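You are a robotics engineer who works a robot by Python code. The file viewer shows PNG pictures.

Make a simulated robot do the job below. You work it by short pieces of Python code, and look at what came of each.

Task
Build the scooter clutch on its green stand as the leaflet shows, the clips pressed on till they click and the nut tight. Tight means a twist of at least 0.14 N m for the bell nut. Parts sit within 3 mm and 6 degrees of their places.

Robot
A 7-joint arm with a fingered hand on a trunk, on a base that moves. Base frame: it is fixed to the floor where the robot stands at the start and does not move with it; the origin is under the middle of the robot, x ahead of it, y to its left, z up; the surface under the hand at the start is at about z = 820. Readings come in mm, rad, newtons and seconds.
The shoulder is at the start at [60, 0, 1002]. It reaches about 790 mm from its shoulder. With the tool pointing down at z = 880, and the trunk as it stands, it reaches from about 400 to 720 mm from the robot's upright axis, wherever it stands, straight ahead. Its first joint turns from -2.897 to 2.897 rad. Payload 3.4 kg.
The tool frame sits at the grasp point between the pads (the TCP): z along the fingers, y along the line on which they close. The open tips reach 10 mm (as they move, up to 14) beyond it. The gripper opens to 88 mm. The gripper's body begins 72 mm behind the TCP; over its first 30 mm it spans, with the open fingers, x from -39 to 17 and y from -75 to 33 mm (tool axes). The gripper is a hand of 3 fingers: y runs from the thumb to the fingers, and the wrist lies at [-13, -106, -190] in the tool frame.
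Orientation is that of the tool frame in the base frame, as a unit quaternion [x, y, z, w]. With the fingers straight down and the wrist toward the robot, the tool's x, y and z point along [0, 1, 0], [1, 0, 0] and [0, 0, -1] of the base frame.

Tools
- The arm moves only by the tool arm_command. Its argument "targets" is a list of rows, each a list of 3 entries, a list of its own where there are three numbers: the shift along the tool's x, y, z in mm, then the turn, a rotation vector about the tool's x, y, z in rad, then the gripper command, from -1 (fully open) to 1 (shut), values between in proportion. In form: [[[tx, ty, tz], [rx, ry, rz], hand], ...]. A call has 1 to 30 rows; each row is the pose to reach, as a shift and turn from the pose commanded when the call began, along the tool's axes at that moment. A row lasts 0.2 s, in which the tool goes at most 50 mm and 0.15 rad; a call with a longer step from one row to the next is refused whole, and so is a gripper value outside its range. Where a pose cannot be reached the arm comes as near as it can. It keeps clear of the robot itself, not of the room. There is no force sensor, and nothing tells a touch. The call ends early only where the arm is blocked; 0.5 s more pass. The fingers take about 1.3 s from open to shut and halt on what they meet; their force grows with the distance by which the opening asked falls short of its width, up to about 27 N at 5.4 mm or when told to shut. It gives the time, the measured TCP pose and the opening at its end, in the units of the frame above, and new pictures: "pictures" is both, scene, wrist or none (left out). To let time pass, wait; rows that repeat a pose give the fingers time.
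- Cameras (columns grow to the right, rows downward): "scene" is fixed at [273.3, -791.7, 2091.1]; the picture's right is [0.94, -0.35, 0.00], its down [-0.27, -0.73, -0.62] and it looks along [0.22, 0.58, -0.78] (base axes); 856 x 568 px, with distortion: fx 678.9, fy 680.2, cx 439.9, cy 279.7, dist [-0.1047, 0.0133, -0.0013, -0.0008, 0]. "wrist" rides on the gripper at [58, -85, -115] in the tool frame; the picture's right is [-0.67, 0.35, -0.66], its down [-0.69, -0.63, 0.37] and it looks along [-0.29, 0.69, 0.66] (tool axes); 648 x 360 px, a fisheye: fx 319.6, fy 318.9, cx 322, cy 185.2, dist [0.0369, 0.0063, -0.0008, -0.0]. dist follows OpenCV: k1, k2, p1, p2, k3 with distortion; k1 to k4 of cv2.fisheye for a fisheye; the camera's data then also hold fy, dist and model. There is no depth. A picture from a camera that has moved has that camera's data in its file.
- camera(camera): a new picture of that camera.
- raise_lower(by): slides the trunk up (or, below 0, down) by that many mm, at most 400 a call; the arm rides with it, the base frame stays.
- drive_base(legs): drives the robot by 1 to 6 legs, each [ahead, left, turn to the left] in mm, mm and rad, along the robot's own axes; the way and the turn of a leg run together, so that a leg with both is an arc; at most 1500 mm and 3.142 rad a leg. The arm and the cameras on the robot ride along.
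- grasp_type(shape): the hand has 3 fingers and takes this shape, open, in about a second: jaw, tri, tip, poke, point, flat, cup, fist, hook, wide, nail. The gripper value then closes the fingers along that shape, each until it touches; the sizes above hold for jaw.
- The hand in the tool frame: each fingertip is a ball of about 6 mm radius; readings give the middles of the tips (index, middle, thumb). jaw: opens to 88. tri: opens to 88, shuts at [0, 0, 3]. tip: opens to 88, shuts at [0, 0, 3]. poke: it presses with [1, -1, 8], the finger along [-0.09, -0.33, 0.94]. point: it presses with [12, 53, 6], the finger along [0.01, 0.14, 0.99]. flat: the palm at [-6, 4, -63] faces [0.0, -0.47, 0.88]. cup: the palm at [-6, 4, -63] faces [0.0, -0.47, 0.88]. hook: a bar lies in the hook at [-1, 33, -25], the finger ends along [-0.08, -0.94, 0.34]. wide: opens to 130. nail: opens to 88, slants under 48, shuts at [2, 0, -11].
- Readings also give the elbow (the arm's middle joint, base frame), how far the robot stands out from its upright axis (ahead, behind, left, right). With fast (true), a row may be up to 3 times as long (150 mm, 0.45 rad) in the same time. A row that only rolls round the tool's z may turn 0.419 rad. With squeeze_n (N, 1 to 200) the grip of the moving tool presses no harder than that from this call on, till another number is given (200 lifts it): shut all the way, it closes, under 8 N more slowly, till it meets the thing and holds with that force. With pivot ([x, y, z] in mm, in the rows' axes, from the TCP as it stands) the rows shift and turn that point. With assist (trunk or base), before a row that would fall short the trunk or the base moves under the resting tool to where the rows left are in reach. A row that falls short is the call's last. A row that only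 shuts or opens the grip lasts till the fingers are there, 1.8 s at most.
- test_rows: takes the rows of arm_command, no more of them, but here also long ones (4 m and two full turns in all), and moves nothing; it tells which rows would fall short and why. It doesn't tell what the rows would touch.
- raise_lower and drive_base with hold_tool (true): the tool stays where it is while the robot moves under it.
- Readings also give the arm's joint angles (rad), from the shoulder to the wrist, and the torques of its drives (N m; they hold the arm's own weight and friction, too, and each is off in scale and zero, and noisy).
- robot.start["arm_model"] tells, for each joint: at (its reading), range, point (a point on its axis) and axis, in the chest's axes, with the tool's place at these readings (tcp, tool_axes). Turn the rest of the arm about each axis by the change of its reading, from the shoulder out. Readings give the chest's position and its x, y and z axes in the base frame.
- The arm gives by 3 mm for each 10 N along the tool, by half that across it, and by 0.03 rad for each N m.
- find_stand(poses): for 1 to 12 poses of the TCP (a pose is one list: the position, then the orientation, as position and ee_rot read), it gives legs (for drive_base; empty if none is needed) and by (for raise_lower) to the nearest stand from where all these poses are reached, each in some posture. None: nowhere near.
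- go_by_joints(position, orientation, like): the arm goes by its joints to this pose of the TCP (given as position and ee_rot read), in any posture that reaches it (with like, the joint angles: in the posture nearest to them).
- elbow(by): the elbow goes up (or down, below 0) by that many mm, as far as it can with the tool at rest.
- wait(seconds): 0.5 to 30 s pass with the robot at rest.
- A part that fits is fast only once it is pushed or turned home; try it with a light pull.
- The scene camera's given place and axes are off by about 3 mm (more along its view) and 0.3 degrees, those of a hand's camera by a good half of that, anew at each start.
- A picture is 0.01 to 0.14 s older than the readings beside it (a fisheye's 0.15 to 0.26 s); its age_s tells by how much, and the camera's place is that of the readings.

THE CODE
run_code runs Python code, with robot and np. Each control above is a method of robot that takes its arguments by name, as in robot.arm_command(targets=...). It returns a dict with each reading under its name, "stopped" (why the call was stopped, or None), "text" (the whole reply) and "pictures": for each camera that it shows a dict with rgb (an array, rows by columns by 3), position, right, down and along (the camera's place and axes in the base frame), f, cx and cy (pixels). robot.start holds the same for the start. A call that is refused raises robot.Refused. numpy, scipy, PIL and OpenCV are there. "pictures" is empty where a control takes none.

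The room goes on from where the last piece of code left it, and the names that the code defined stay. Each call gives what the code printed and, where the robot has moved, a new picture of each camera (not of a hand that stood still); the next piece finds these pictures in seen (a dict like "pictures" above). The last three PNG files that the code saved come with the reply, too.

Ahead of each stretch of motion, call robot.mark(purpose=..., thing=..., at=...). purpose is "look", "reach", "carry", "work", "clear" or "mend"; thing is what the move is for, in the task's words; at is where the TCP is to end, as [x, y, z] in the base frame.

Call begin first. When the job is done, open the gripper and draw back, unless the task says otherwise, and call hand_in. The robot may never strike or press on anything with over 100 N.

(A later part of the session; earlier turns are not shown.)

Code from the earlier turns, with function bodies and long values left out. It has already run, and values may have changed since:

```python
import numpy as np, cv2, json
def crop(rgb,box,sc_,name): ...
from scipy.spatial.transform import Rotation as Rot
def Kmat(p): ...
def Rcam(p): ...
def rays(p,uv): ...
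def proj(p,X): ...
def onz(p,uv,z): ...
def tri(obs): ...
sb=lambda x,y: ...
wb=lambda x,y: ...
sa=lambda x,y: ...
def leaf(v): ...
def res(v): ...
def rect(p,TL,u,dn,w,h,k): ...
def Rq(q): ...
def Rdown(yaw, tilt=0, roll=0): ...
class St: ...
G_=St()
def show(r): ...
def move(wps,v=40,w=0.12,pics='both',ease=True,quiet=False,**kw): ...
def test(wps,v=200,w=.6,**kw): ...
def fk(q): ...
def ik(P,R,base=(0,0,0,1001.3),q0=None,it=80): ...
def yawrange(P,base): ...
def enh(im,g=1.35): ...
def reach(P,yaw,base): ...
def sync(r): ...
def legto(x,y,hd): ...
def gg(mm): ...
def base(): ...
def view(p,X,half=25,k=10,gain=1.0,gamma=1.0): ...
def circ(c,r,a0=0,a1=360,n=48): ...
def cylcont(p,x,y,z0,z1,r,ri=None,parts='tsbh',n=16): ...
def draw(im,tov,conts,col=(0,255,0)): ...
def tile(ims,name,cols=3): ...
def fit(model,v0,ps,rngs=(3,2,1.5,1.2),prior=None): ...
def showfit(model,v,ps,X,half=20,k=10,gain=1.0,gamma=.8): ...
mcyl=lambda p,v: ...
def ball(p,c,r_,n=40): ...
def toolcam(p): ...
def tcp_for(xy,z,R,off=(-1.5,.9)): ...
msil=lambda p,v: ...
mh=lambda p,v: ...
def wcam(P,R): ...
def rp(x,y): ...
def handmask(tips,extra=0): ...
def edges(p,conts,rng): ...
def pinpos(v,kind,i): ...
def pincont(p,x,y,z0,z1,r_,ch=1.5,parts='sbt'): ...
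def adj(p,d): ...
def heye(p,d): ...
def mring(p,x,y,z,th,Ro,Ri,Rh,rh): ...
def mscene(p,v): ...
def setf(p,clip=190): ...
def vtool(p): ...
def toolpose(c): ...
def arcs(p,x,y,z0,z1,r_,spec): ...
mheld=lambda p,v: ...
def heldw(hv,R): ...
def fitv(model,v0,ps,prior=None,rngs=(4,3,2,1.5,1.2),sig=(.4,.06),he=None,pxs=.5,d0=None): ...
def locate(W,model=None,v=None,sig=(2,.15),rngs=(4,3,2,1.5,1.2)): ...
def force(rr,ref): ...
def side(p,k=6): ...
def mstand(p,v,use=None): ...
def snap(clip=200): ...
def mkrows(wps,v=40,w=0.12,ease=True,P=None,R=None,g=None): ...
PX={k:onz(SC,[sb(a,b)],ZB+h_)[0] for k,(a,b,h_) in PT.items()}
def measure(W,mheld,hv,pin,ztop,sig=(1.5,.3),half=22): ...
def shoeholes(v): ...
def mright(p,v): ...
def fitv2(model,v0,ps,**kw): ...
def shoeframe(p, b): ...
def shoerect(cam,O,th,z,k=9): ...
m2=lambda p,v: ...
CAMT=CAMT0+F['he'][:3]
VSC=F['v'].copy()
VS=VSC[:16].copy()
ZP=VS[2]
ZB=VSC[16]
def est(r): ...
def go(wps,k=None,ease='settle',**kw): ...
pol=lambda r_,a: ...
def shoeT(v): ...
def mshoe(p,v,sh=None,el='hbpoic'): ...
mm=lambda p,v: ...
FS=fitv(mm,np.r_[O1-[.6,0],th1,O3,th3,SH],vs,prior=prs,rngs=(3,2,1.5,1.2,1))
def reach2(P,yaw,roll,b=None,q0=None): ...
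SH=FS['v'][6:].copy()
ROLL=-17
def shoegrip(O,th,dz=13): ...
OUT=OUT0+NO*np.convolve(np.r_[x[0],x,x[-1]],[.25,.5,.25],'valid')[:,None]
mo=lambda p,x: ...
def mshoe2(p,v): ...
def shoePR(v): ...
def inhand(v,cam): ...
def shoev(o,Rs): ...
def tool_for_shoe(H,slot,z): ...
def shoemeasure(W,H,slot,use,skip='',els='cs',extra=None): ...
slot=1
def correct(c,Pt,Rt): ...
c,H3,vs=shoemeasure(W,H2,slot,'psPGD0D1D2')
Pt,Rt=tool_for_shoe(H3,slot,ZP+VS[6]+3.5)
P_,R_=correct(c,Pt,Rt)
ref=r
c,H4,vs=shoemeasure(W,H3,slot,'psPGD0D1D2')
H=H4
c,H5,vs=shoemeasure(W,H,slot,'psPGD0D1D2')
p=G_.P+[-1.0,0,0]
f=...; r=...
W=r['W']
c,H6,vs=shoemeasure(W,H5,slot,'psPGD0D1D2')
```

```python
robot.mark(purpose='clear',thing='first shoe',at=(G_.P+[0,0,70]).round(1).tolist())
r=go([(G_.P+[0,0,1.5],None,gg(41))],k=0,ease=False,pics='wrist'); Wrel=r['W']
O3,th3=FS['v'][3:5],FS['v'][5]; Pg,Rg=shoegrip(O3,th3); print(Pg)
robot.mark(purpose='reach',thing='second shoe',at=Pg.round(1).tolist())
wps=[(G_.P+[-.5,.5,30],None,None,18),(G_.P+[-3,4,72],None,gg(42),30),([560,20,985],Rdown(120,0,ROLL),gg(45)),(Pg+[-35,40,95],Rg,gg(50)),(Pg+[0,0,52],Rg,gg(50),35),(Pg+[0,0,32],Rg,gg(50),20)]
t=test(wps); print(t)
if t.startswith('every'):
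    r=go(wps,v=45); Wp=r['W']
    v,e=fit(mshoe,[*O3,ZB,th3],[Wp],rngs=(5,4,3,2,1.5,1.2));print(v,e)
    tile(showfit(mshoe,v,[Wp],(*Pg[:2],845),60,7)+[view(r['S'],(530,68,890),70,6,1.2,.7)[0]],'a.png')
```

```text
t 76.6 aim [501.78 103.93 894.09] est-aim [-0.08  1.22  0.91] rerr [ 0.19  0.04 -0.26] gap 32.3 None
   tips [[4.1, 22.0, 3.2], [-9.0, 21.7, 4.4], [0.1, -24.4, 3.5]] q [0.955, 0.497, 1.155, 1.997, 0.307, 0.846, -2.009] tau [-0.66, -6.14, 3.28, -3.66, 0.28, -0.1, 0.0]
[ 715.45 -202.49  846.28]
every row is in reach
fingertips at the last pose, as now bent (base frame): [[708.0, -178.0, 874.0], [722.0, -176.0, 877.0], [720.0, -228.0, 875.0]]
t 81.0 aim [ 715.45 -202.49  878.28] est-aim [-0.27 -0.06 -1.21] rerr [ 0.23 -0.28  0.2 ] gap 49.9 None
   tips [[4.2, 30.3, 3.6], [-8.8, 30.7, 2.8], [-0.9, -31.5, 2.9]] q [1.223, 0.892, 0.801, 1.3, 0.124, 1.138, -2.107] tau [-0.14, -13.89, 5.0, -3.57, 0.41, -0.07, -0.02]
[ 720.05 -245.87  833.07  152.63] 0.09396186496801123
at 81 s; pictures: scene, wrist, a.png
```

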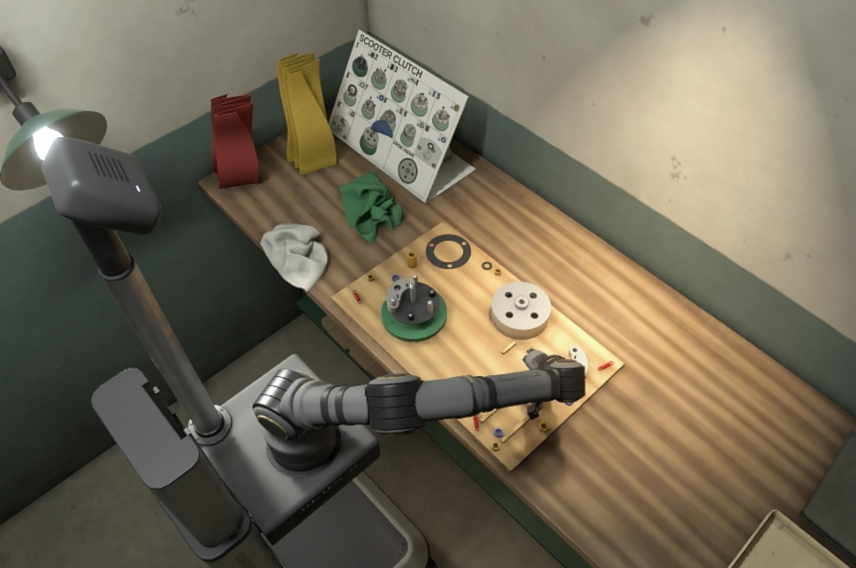

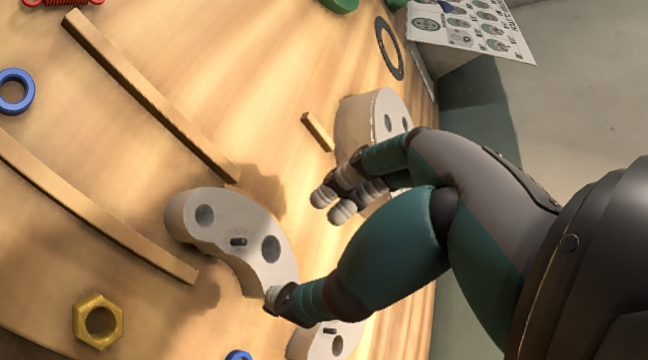

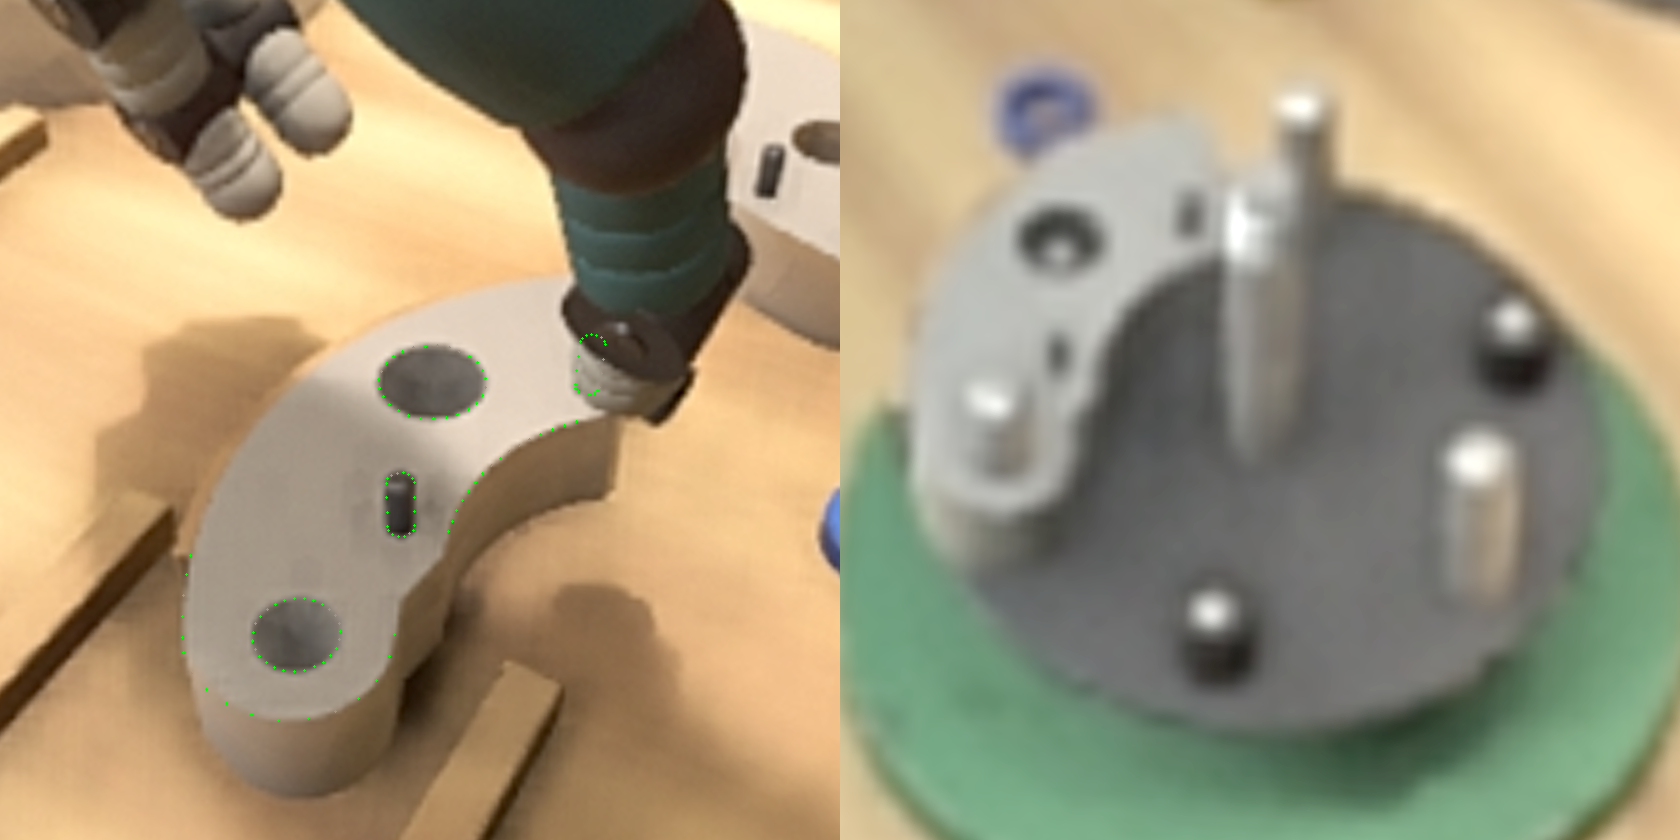

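```python
GA=-51
_inh=inhand
def inhand(v,cam):
    o,Rs=_inh(v,cam); m=o+Rs@[40,-12,16]; return o+(CAMT-m)*.014+Rs@[0,0,-1.2],Rs   # depth bias seen on the first shoe
def inhand_raw(H):
    o=H[0]-H[1]@[0,0,-1.2]; m=o+H[1]@[40,-12,16]; return o-(CAMT-m)*.014,H[1]
def shoemeasure(W,H,slot,use,skip='',els='cs',extra=None):
    W['use']=use;W['skip']=skip;W['els']=els; Hr=inhand_raw(H)
    Pe,Re=toolpose(W); v0=shoev(Pe+Re@Hr[0],Re@Hr[1]); W['mask']=W.get('hmask',W['mask']); W['hmask']=W['mask']
    v,e=fit(mshoe2,v0,[W],rngs=(5,4,3,2,1.5,1.2)); H2=inhand(v,W); Hr=_inh(v,W)
    m=W['mask'].copy(); hideshoe(m,W,v)
    for sv in PLACED: hideshoe(m,W,sv)
    W['mask']=cv2.dilate(m,np.ones((5,5),np.uint8))
    mod=mscene
    c=locate(W,mod,sig=(2,.3)); Pe,Re=toolpose(c); vs=shoev(Pe+Re@H2[0],Re@H2[1]); T=shoeT(vs)
    piv=T([46,0,0]); big=T([*pol(45,-61.2),0]); pp=pinpos(VS,'p',slot); dp=pinpos(VS,'d',(slot-1)%3)
    print('shoe',vs,'yaw err %.2f'%((vs[3]-VS[3]-120*slot+180)%360-180),'piv-pin',piv[:2]-pp,'big-damper',big[:2]-dp,'piv z over plate %.1f'%(piv[2]-ZP),'in-hand change',H2[0]-H[0],Rot.from_matrix(H2[1]@H[1].T).as_rotvec(degrees=True))
    im,tov,_=view(c,(*(pp*.6+VS[:2]*.4),piv[2]),70,7,1.2,.7); draw(im,tov,mod(c,VSC),(255,0,0)); draw(im,tov,mshoe2(c,shoev(Pe+Re@Hr[0],Re@Hr[1]))); tile([im],'a.png')
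    return c,H2,vs
POLY=np.vstack([OUT,[[33,-2.5],[27,-8.5]],circ((0,0,0),28,-25,-92,10)[:,:2],[[-7,-37],[-10,-52]],circ((0,0,0),61.5,-98,-12,20)[:,:2]])
def hideshoe(m,W,v):
    T=shoeT(v)
    for z in np.linspace(0,17.5,9): cv2.fillPoly(m,[proj(W,T(np.c_[POLY,np.full(len(POLY),z)])).round().astype(int)],1)
PLACED=[np.r_[VS[:2],ZP,VS[3]+120]]
Pg,Rg=shoegrip((v[:2]+O3)/2,v[3]); Pg[2]=846.2
r=go([(Pg,Rg,gg(44))],v=16,pics=None,ease=True)
r=go([(None,None,1)],squeeze_n=26,pics='wrist'); Wb=r['W']
v4,e=fit(mshoe2,v,[Wb],rngs=(5,4,3,2,1.5,1.2));print(v4,e)
tile(showfit(mshoe2,v4,[Wb],(*Pg[:2],845),60,6),'b.png')
H=inhand(v4,Wb); slot=0
Pt,Rt=tool_for_shoe(H,slot,ZP+VS[6]+5); print(Pt)
wps=[(G_.P+[0,0,24],None,None,16),([700,-170,925],Rdown(92,0,ROLL),None,35),([625,20,965],Rdown(35,0,ROLL),None),(np.r_[Pt[:2],965]+[8,-3,0],Rt,None),(Pt+[0,0,20],Rt,None,25),(Pt,Rt,None,14)]
t=test(wps); print(t)
```

```text
t 82.1 aim [ 711.73 -202.52  846.2 ] est-aim [0.17 0.42 1.3 ] rerr [-0.12  0.11 -0.04] gap 43.2 None
   tips [[4.7, 28.2, 2.7], [-8.8, 27.9, 3.3], [0.0, -28.2, 2.7]] q [1.203, 0.96, 0.782, 1.288, 0.089, 1.14, -2.171] tau [-0.74, -13.25, 4.78, -3.85, 0.31, 0.06, -0.06]
t 83.6 aim [ 711.8  -202.35  846.72] est-aim [0.09 0.21 0.2 ] rerr [-0.07  0.07 -0.02] gap 23.8 None
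   tips [[4.8, 18.4, 3.1], [-10.2, 17.8, 3.2], [0.8, -22.2, 1.7]] q [1.203, 0.96, 0.782, 1.288, 0.089, 1.14, -2.171] tau [-0.71, -14.79, 5.76, -3.8, 0.57, -0.01, 0.01]
[ 721.21 -246.97  834.95  153.15] 0.028094508290739752
[576.21  78.41 934.99]
every row is in reach
fingertips at the last pose, as now bent (base frame): [[594.0, 86.0, 932.0], [597.0, 73.0, 936.0], [556.0, 74.0, 934.0]]
at 84 s; pictures: scene, wrist, b.png
```

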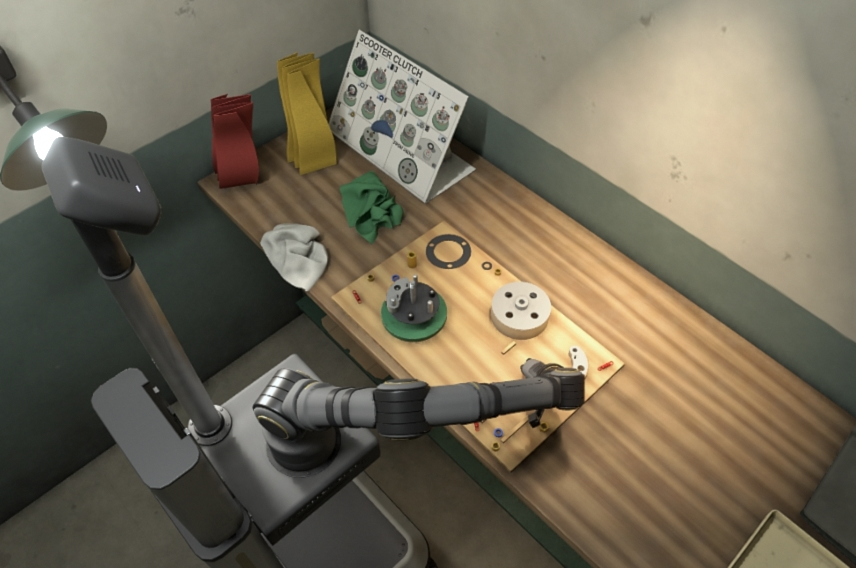

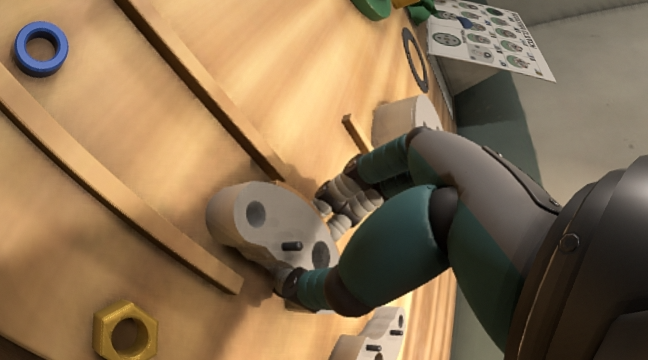

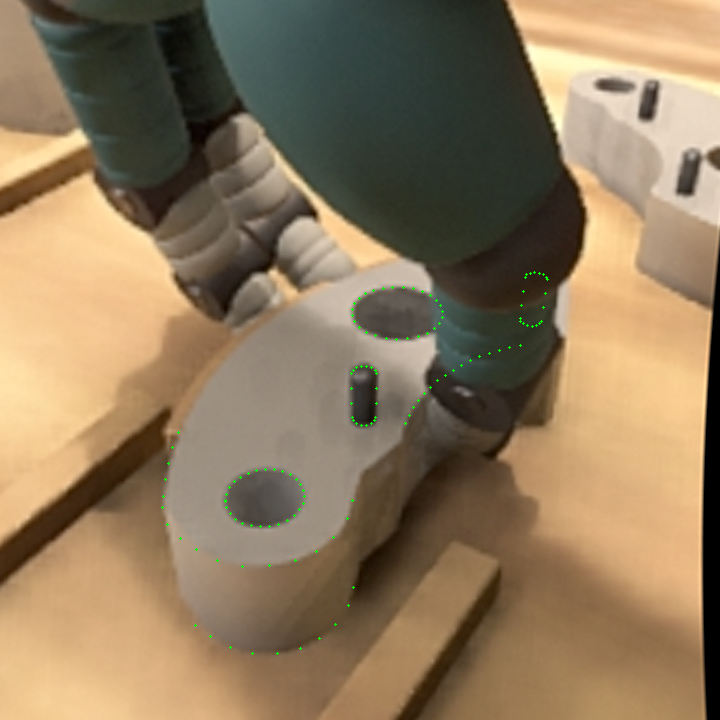

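```python
robot.mark(purpose='carry',thing='second shoe',at=(Pt-[0,0,40]).round(1).tolist())
r=go(wps,v=42,w=.13); ref=r; W=r['W']
c,H2,vs=shoemeasure(W,H,slot,'psPGD1D2',els='rcs')
```

```text
t 88.1 aim [576.21  78.41 934.99] est-aim [1.39 1.05 1.36] rerr [-0.08  0.07 -0.02] gap 22.0 None
   tips [[4.8, 18.4, 3.1], [-10.2, 17.8, 3.2], [-0.9, -21.7, 2.2]] q [0.419, 0.201, 0.878, 1.986, -1.023, 0.864, 1.133] tau [0.07, -8.5, 0.79, -5.68, -0.57, -0.11, -0.08]
locate d [ 0.67  0.47 -0.44 -0.1  -0.03 -0.06] med [0.28] TCP [578.24  79.66 936.08]
shoe [532.88  68.4  923.71  65.83  -3.3   -0.52] yaw err 1.41 piv-pin [ 1.54 -0.44] big-damper [2.53 0.22] piv z over plate 38.9 in-hand change [-2.01  0.07  1.07] [-0.29 -3.19 -1.5 ]
at 88 s; pictures: scene, wrist, a.png
```

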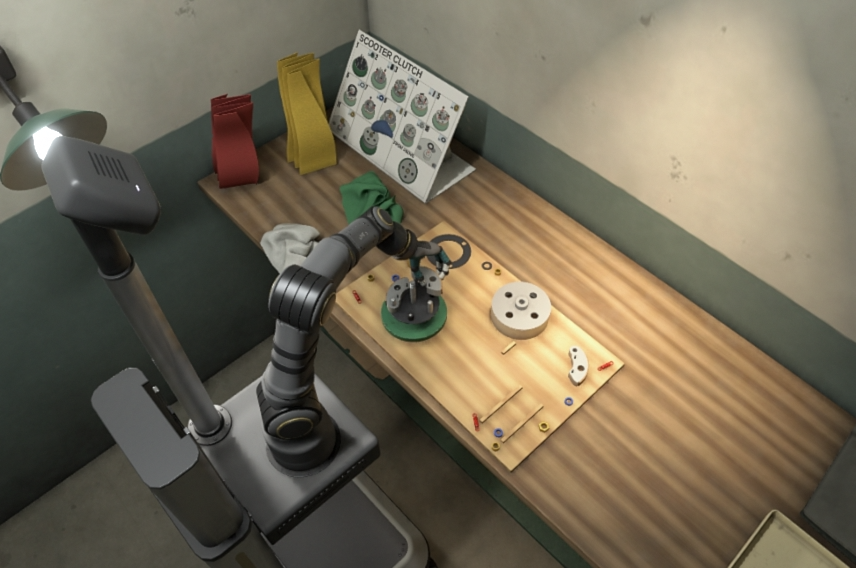

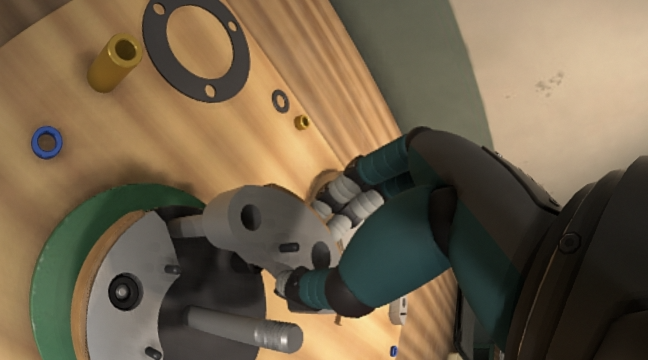

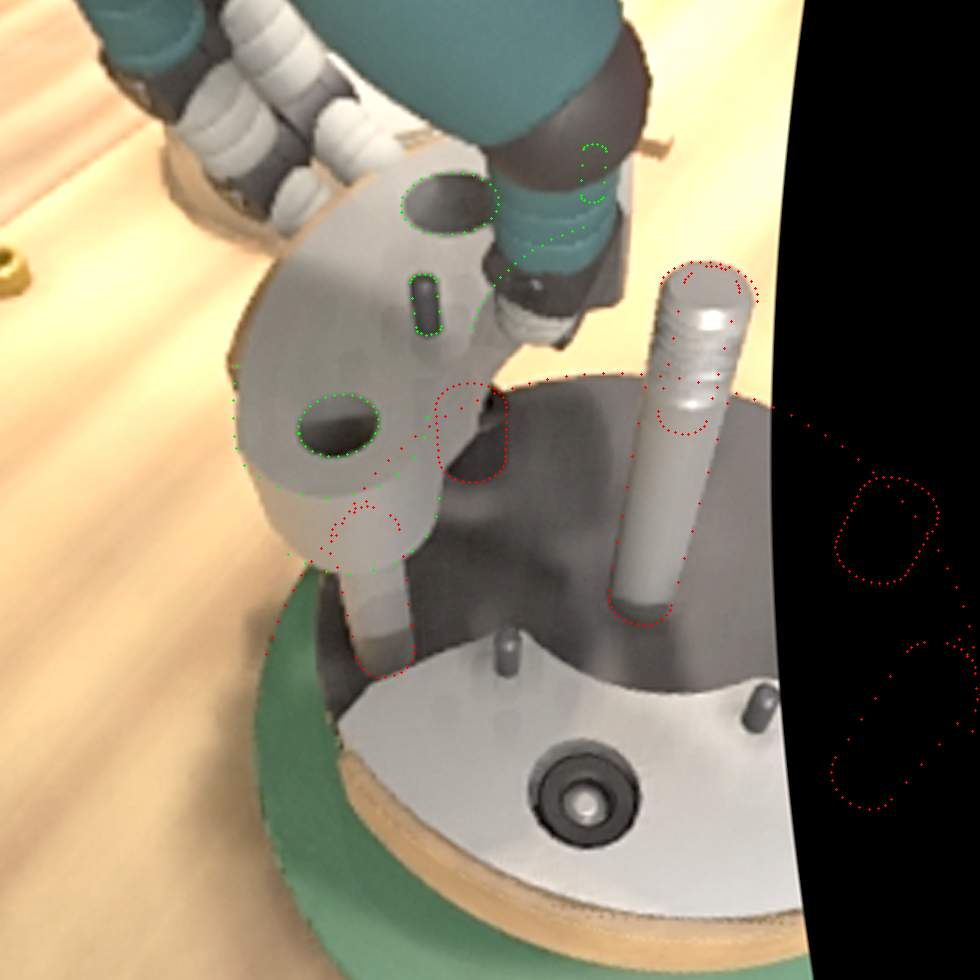

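```python
Pt,Rt=tool_for_shoe(H2,slot,ZP+VS[6]+3.5)
P_,R_=correct(c,Pt,Rt); print(P_-G_.P)
r=go([(P_,R_,None,3)],w=.03,k=0); ref=r; W=r['W']
c,H3,vs=shoemeasure(W,H2,slot,'psPGD1D2',els='rcs')
```

```text
[-2.19 -0.97 -1.99]
t 89.2 aim [575.    78.17 933.94] est-aim [-0.3   0.04 -0.68] rerr [ 0.17  0.13 -0.11] gap 22.0 None
   tips [[4.8, 18.4, 3.1], [-10.2, 17.8, 3.2], [-0.9, -21.7, 2.2]] q [0.449, 0.162, 0.876, 2.021, -0.976, 0.799, 1.154] tau [-0.09, -8.25, 0.84, -5.61, -0.42, -0.16, 0.03]
locate d [ 0.48  0.32  0.75 -0.45 -0.03  0.01] med [0.24] TCP [575.25  77.78 934.59]
shoe [529.38  67.8  921.94  63.94  -0.83   0.52] yaw err -0.47 piv-pin [-0.75 -1.26] big-damper [-1.03 -1.5 ] piv z over plate 39.0 in-hand change [-0.19 -0.3  -0.27] [ 0.69 -0.55  0.29]
at 89 s; pictures: scene, wrist, a.png
```

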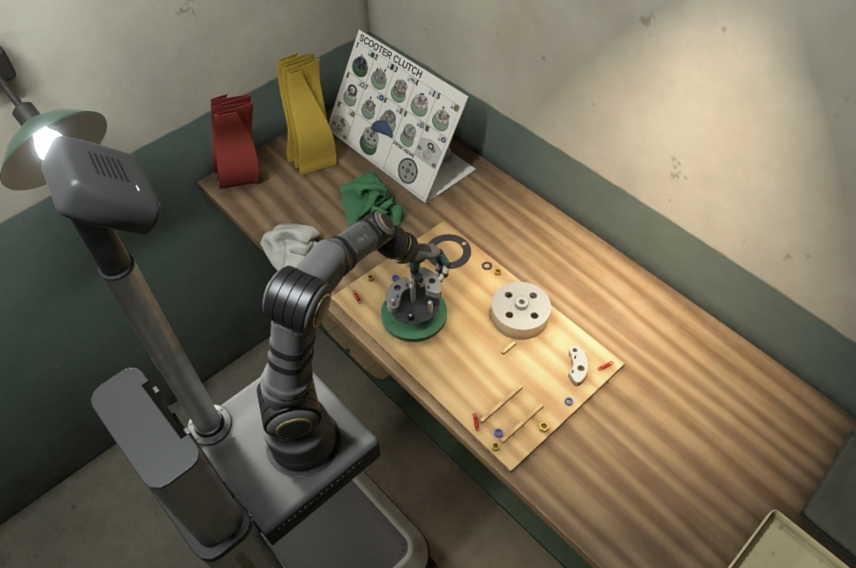

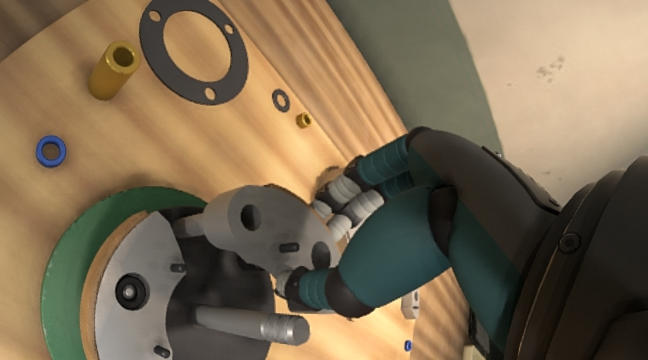

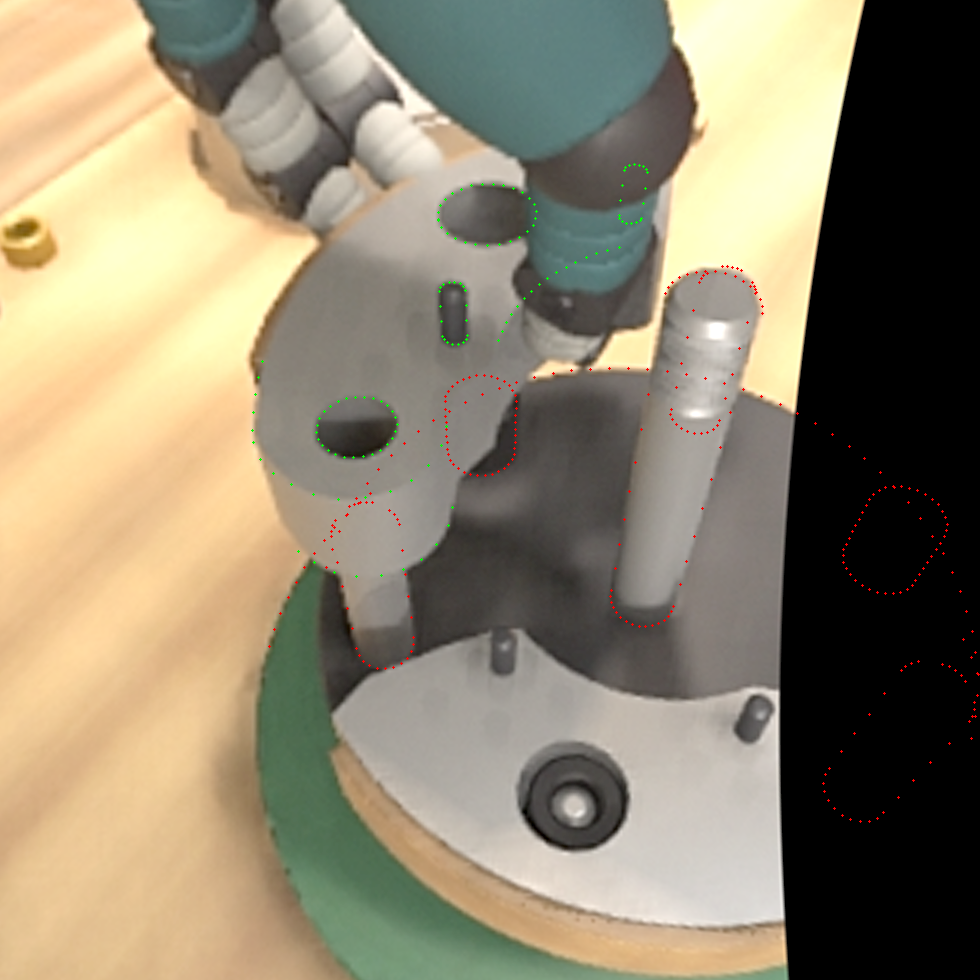

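```python
Pt,Rt=tool_for_shoe(H3,slot,ZP+VS[6]+3)
P_,R_=correct(c,Pt,Rt); print(P_-G_.P)
R_=Rot.from_rotvec(Rot.from_matrix(R_@G_.R.T).as_rotvec()*.6).as_matrix()@G_.R; p=G_.P+(P_-G_.P)*.7
robot.mark(purpose='work',thing='second shoe',at=(p-[0,0,38]).round(1).tolist())
r=go([(p,R_,None,1.5),(p+[0,0,-8],None,None,2.4)],k=0,ease=False); f=force(r,ref); print(f)
if np.linalg.norm(f)<4.5:
    r=go([(p+[0,0,-20],None,None,4.5)],k=0); f=force(r,ref); print(f)
W=r['W']; c,H5,vs=shoemeasure(W,H3,slot,'psPGD1D2',els='rcs')
```

```text
[ 0.89  1.3  -0.81]
t 90.6 aim [575.63  79.08 925.38] est-aim [-0.11  0.62 -0.93] rerr [ 0.12  0.06 -0.5 ] gap 21.9 None
   tips [[4.8, 18.4, 3.1], [-10.2, 17.8, 3.2], [-0.9, -21.7, 2.2]] q [0.431, 0.185, 0.862, 2.037, -1.025, 0.785, 1.208] tau [-0.63, -7.6, 0.87, -5.52, -0.55, -0.11, 0.05]
[-0.14 -0.02  0.01]
t 91.8 aim [575.63  79.08 913.38] est-aim [ 0.64 -0.03 -1.03] rerr [ 0.12  0.06 -0.5 ] gap 21.5 None
   tips [[6.6, 17.9, 3.3], [-9.6, 18.0, 4.3], [-0.9, -21.7, 2.2]] q [0.412, 0.215, 0.845, 2.049, -1.079, 0.777, 1.262] tau [-0.08, -7.85, 0.56, -4.42, -0.32, 0.21, -0.13]
[1.59 1.86 0.47]
locate d [-0.28  0.8  -0.06 -0.12 -0.11 -0.09] med [0.25] TCP [576.06  79.48 912.62]
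shoe [530.26  68.39 899.88  66.46   1.07   1.71] yaw err 2.04 piv-pin [-1.85  0.45] big-damper [-0.46  1.35] piv z over plate 18.6 in-hand change [-1.32 -0.34 -0.7 ] [ 0.61  1.41 -2.91]
at 92 s; pictures: scene, wrist, a.png
```

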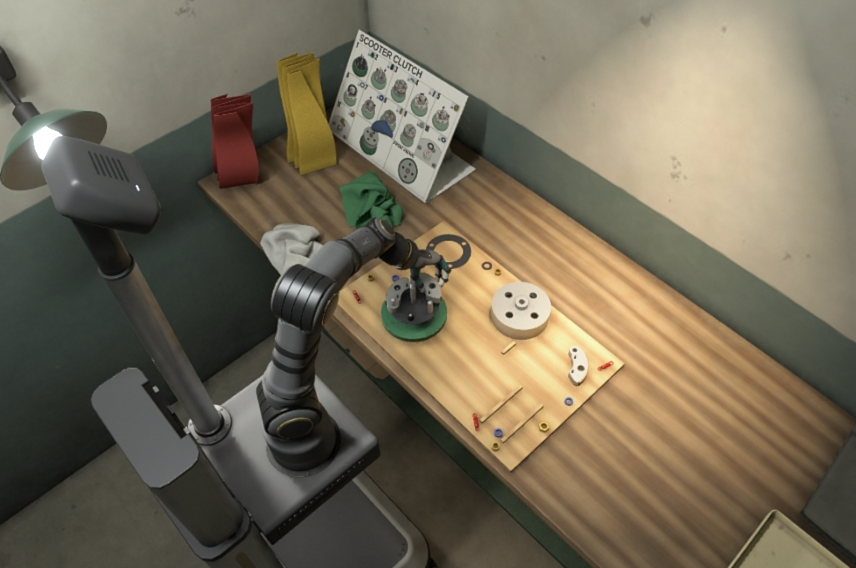

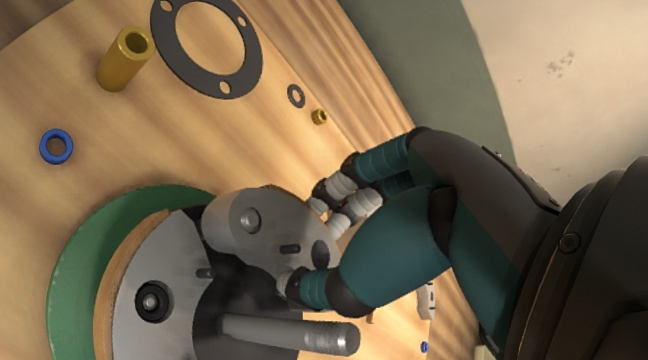

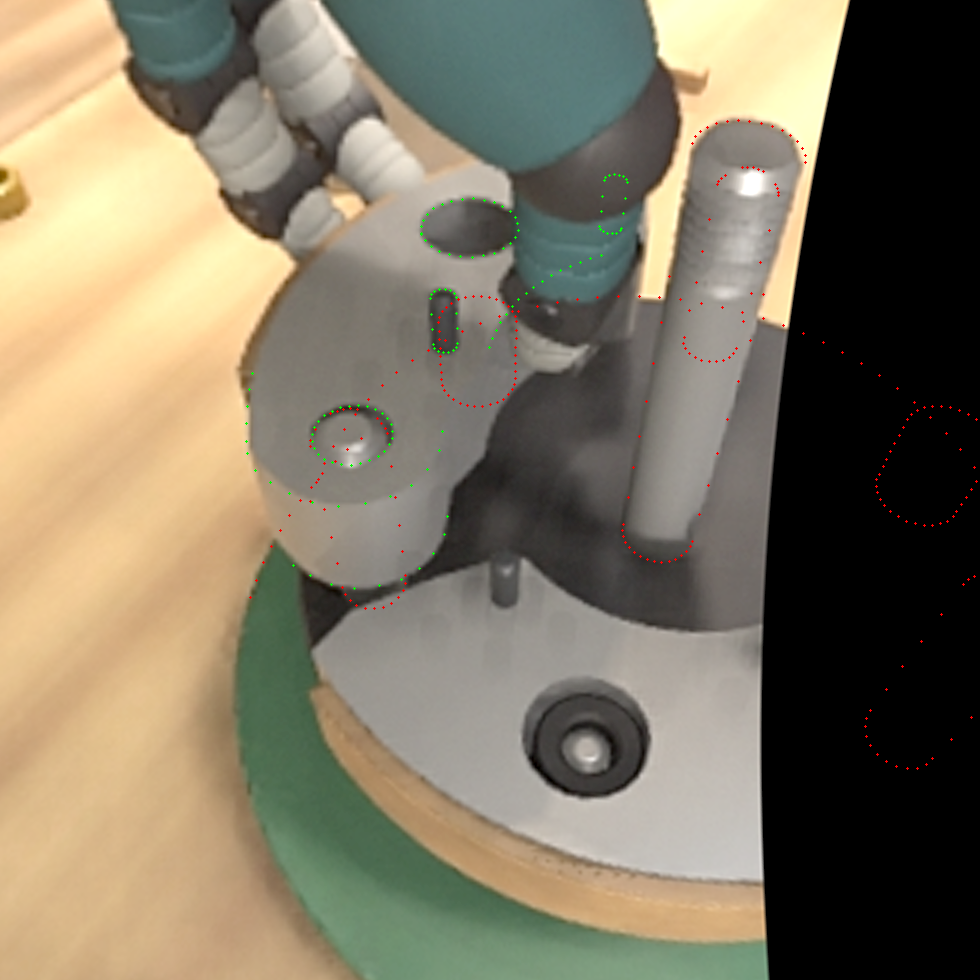

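```python
def onpin(c,slot,z0,yaw0):
    pp=pinpos(VS,'p',slot)
    def sv(x):
        return np.r_[pp+x[2:4]-pol(46,x[1]),x[0],x[1]]
    c=dict(c); c['mask']=c['hmask']; c['shel']='hbpc'
    x,e=fit(lambda p,x:mshoe(p,sv(x),sh=SHs),[z0,yaw0,0,0],[c],rngs=(4,3,2,1.5,1.2),prior=[0,0,3,3])
    v=sv(x); big=shoeT(v)([*pol(45,-61.2),0]); print('z over plate %.1f'%(x[0]-ZP),'yaw err %.2f'%((x[1]-VS[3]-120*slot+180)%360-180),'piv',x[2:],'big-damper',big[:2]-pinpos(VS,'d',(slot-1)%3),e)
    im,tov,_=view(c,(*(pp*.6+VS[:2]*.4),x[0]+15),50,10,1.2,.7); draw(im,tov,mshoe(c,v,sh=SHs)); tile([im],'a.png')
    return v
SHs=SH.copy(); SHs[0]=17.6
v=onpin(c,0,ZP+18,VS[3])
```

```text
z over plate 17.0 yaw err -0.66 piv [ 0.13 -0.04] big-damper [-0.27 -0.36] 0.10919401164425102
at 92 s; pictures: a.png
```

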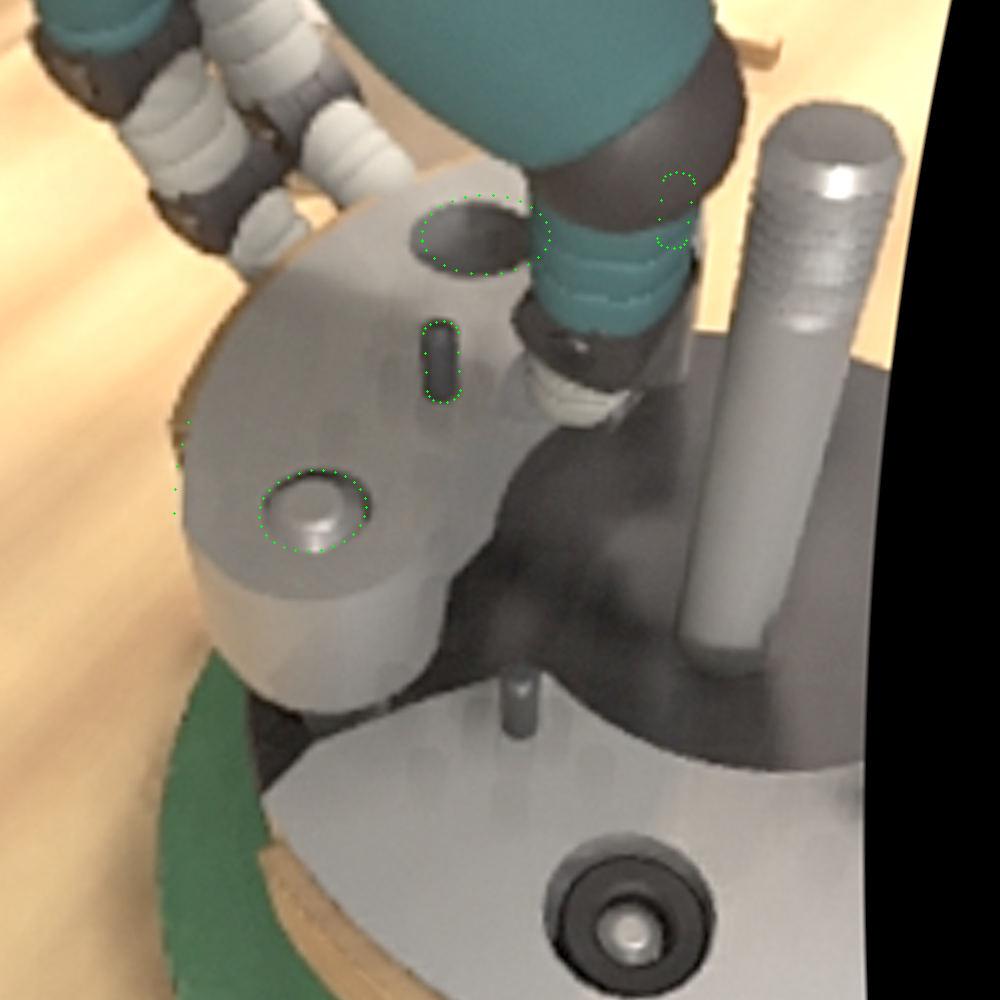

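```python
p=G_.P+[-.7,-.2,0]
r=go([(p+[0,0,-2],None,None,2),(p+[0,0,-8],None,None,2.4)],k=0,ease=False); f=force(r,ref); print(f)
if f[2]<5:
    r=go([(p+[0,0,-18.5],None,None,3.7)],k=0); f=force(r,ref); print(f)
W=r['W']; c,H6,vs=shoemeasure(W,H3,slot,'psPGD1D2',els='rcs')
```

```text
t 93.0 aim [574.93  78.88 905.38] est-aim [ 0.93  0.04 -1.04] rerr [ 0.18  0.2  -0.02] gap 21.5 None
   tips [[6.6, 17.9, 3.3], [-8.7, 18.1, 3.3], [0.0, -22.3, 3.0]] q [0.401, 0.229, 0.834, 2.063, -1.114, 0.763, 1.29] tau [-0.33, -8.0, 0.89, -5.38, -0.55, -0.03, 0.02]
[ 0.15  0.42 -0.41]
t 94.2 aim [574.93  78.88 894.88] est-aim [0.14 0.58 1.73] rerr [ 0.27  0.13 -0.01] gap 21.7 None
   tips [[6.6, 17.9, 3.3], [-8.7, 18.1, 3.3], [0.3, -21.4, 1.4]] q [0.431, 0.265, 0.874, 2.075, -1.178, 0.775, 1.347] tau [-0.6, -7.23, 1.68, -4.21, -0.17, -0.06, -0.03]
[2.7  0.54 0.62]
locate d [ 0.32  0.24 -0.79 -0.18 -0.21 -0.14] med [0.29] TCP [575.6   79.13 896.39]
shoe [531.05  68.04 882.63  66.41  -0.08  -0.31] yaw err 1.99 piv-pin [-0.75 -0.07] big-damper [0.63 0.79] piv z over plate -0.2 in-hand change [-0.9   1.05  1.53] [-0.79 -0.05 -2.12]
at 94 s; pictures: scene, wrist, a.png
```

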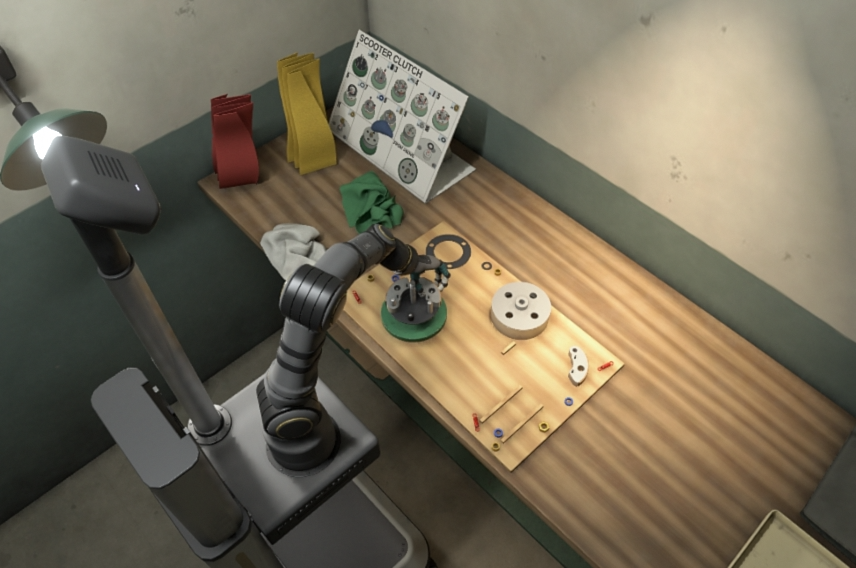

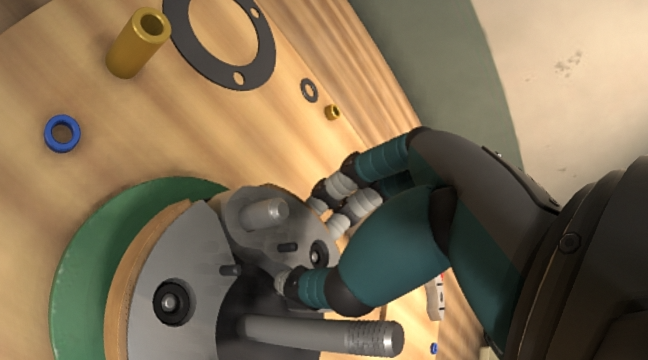

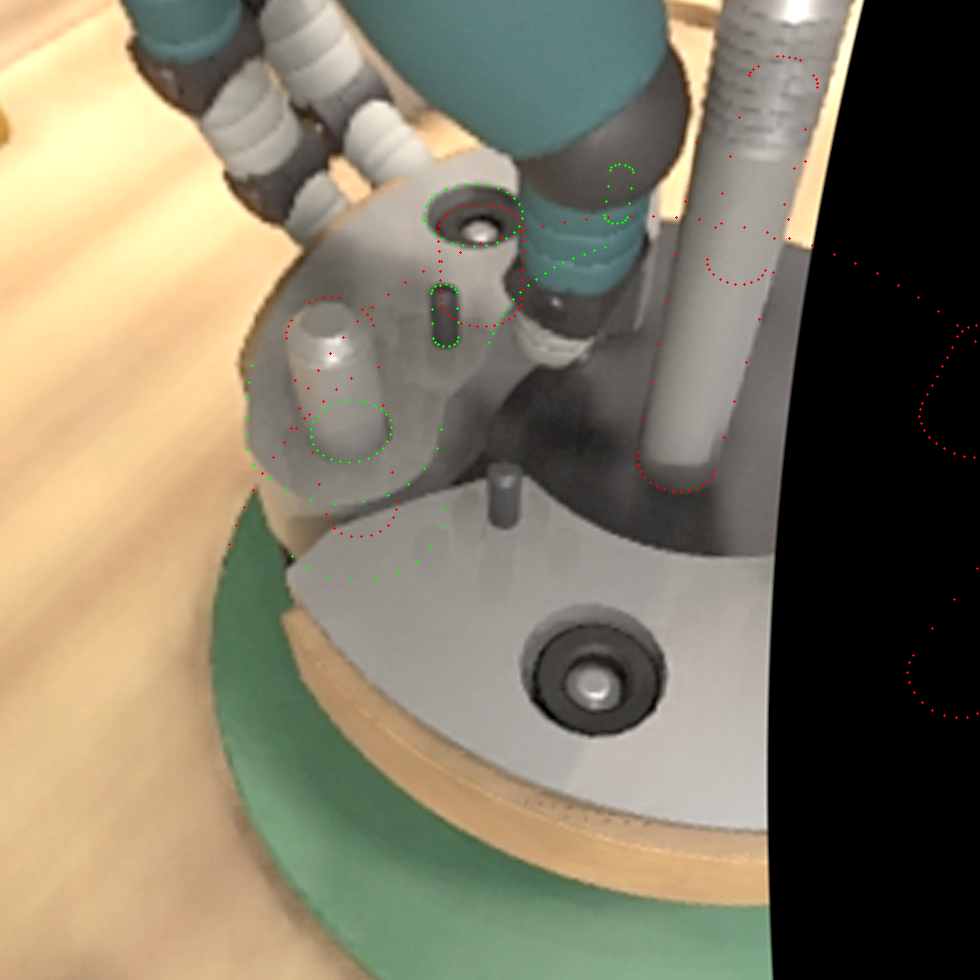

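```python
Sn=r['S']
v2,e=fit(lambda p,v:mshoe(p,[v[0],v[1],ZB,v[2]],sh=SHs,el='hbi'),[*(shoeframe(PX['sh2p'][:2],PX['sh2b'][:2])[0]+[17,-45]),21.5],[setf(Sn,255)],rngs=(4,3,2,1.5,1.2)); print(v2,e)
tile(showfit(lambda p,v:mshoe(p,[v[0],v[1],ZB,v[2]],sh=SHs),v2,[Sn],(815,-185,845),70,5),'b.png')
r=go([(G_.P+[-1.2,-.2,0],None,None,1.2)],k=0,ease=False,pics=None)
robot.mark(purpose='clear',thing='second shoe',at=(G_.P+[0,0,70]).round(1).tolist())
r=go([(G_.P+[.8,0,1],None,gg(41))],k=0,ease=False,pics='wrist'); Wrel=r['W']
PLACED.append(np.r_[VS[:2],ZP,VS[3]])
O2,th2=v2[:2],v2[2]; Pg,Rg=shoegrip(O2,th2); print(Pg)
wps=[(G_.P+[1,0,30],None,None,18),(G_.P+[6,0,68],None,gg(42),30),([690,-50,965],Rdown(-8,0,ROLL),gg(46)),(Pg+[-25,25,85],Rg,gg(50)),(Pg+[0,0,52],Rg,gg(50),35),(Pg+[0,0,32],Rg,gg(50),20)]
print(test(wps))
tile([view(Wrel,(560,80,900),50,8,1.2,.7)[0]],'a.png')
```

```text
[ 777.93 -170.2    21.09] 0.33248463702211833
t 95.0 aim [573.73  78.68 894.88] est-aim [-0.43 -1.58  0.82] rerr [ 0.11  0.11 -0.02] gap 22.2 None
   tips [[6.6, 17.9, 3.3], [-8.7, 18.1, 3.3], [0.3, -21.4, 1.4]] q [0.435, 0.258, 0.876, 2.082, -1.173, 0.771, 1.346] tau [-0.71, -5.82, 2.08, -3.21, 0.22, 0.13, -0.14]
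t 95.7 aim [574.53  78.68 895.88] est-aim [-0.74 -1.39 -0.3 ] rerr [ 0.09  0.27 -0.03] gap 31.1 None
   tips [[7.6, 20.7, 2.9], [-9.0, 20.7, 4.8], [-0.2, -24.7, 2.8]] q [0.435, 0.26, 0.876, 2.079, -1.171, 0.773, 1.342] tau [-0.09, -6.09, 1.0, -3.92, -0.11, 0.18, -0.14]
[ 816.73 -192.52  846.28]
every row is in reach
fingertips at the last pose, as now bent (base frame): [[838.0, -199.0, 872.0], [829.0, -212.0, 876.0], [794.0, -181.0, 874.0]]
at 96 s; pictures: scene, wrist, b.png, a.png
```

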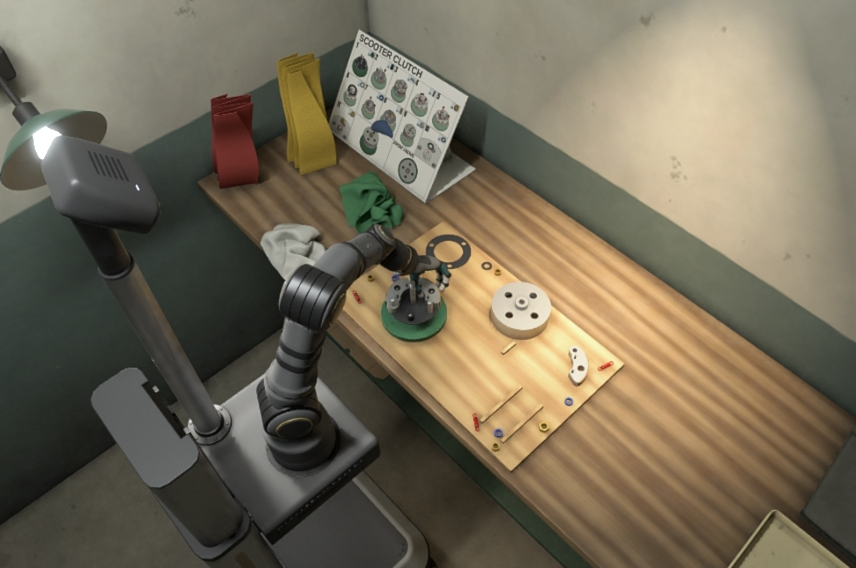

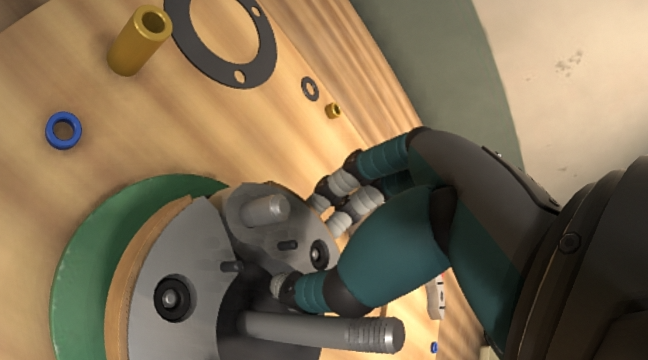

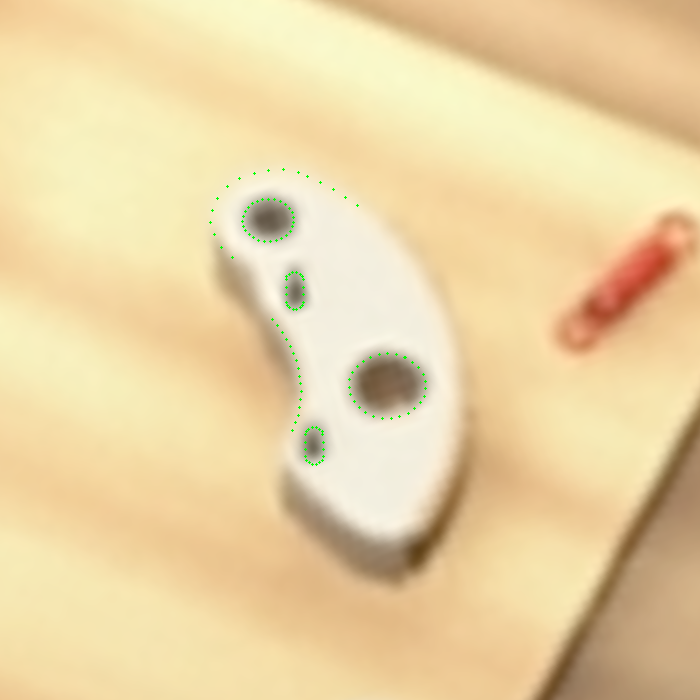

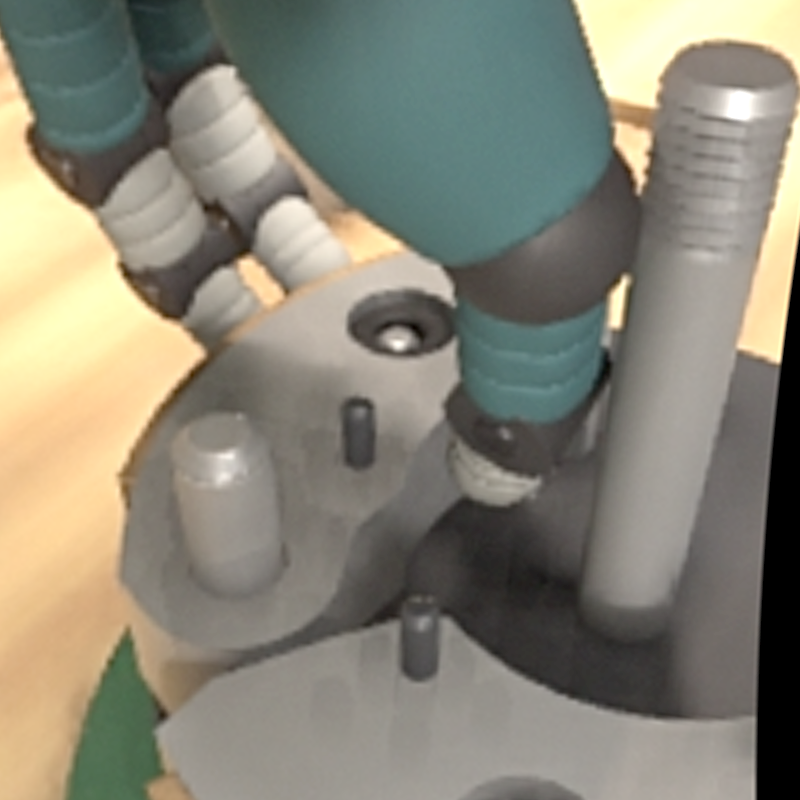

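```python
robot.mark(purpose='reach',thing='third shoe',at=Pg.round(1).tolist())
wps=[(G_.P+[1.5,.5,12],None,None,10),(G_.P+[2.5,1,30],None,None,18),(G_.P+[8,1,68],None,gg(42),30),([690,-50,965],Rdown(-8,0,ROLL),gg(46)),(Pg+[-25,25,85],Rg,gg(50)),(Pg+[0,0,54],Rg,gg(50),35),(Pg+[0,0,34],Rg,gg(50),20)]
r=go(wps,v=45); Wp=r['W']
v,e=fit(mshoe,[*O2,ZB,th2],[Wp],rngs=(5,4,3,2,1.5,1.2));print(v,e)
tile(showfit(mshoe,v,[Wp],(*Pg[:2],845),60,7)+[view(r['S'],(530,68,890),70,6,1.2,.7)[0]],'a.png')
```

```text
t 99.4 aim [ 816.73 -192.52  880.28] est-aim [-1.58 -1.65 -2.54] rerr [-0.02  0.26 -0.05] gap 49.3 None
   tips [[5.5, 29.6, 2.5], [-9.6, 30.2, 3.9], [0.1, -32.3, 2.6]] q [0.567, 0.949, 0.503, 1.018, -1.157, 1.086, 0.997] tau [-0.12, -16.34, 1.97, -4.41, -0.39, -0.17, 0.06]
[ 778.95 -170.49  831.14   20.53] 0.07496357309490702
at 99 s; pictures: scene, wrist, a.png
```

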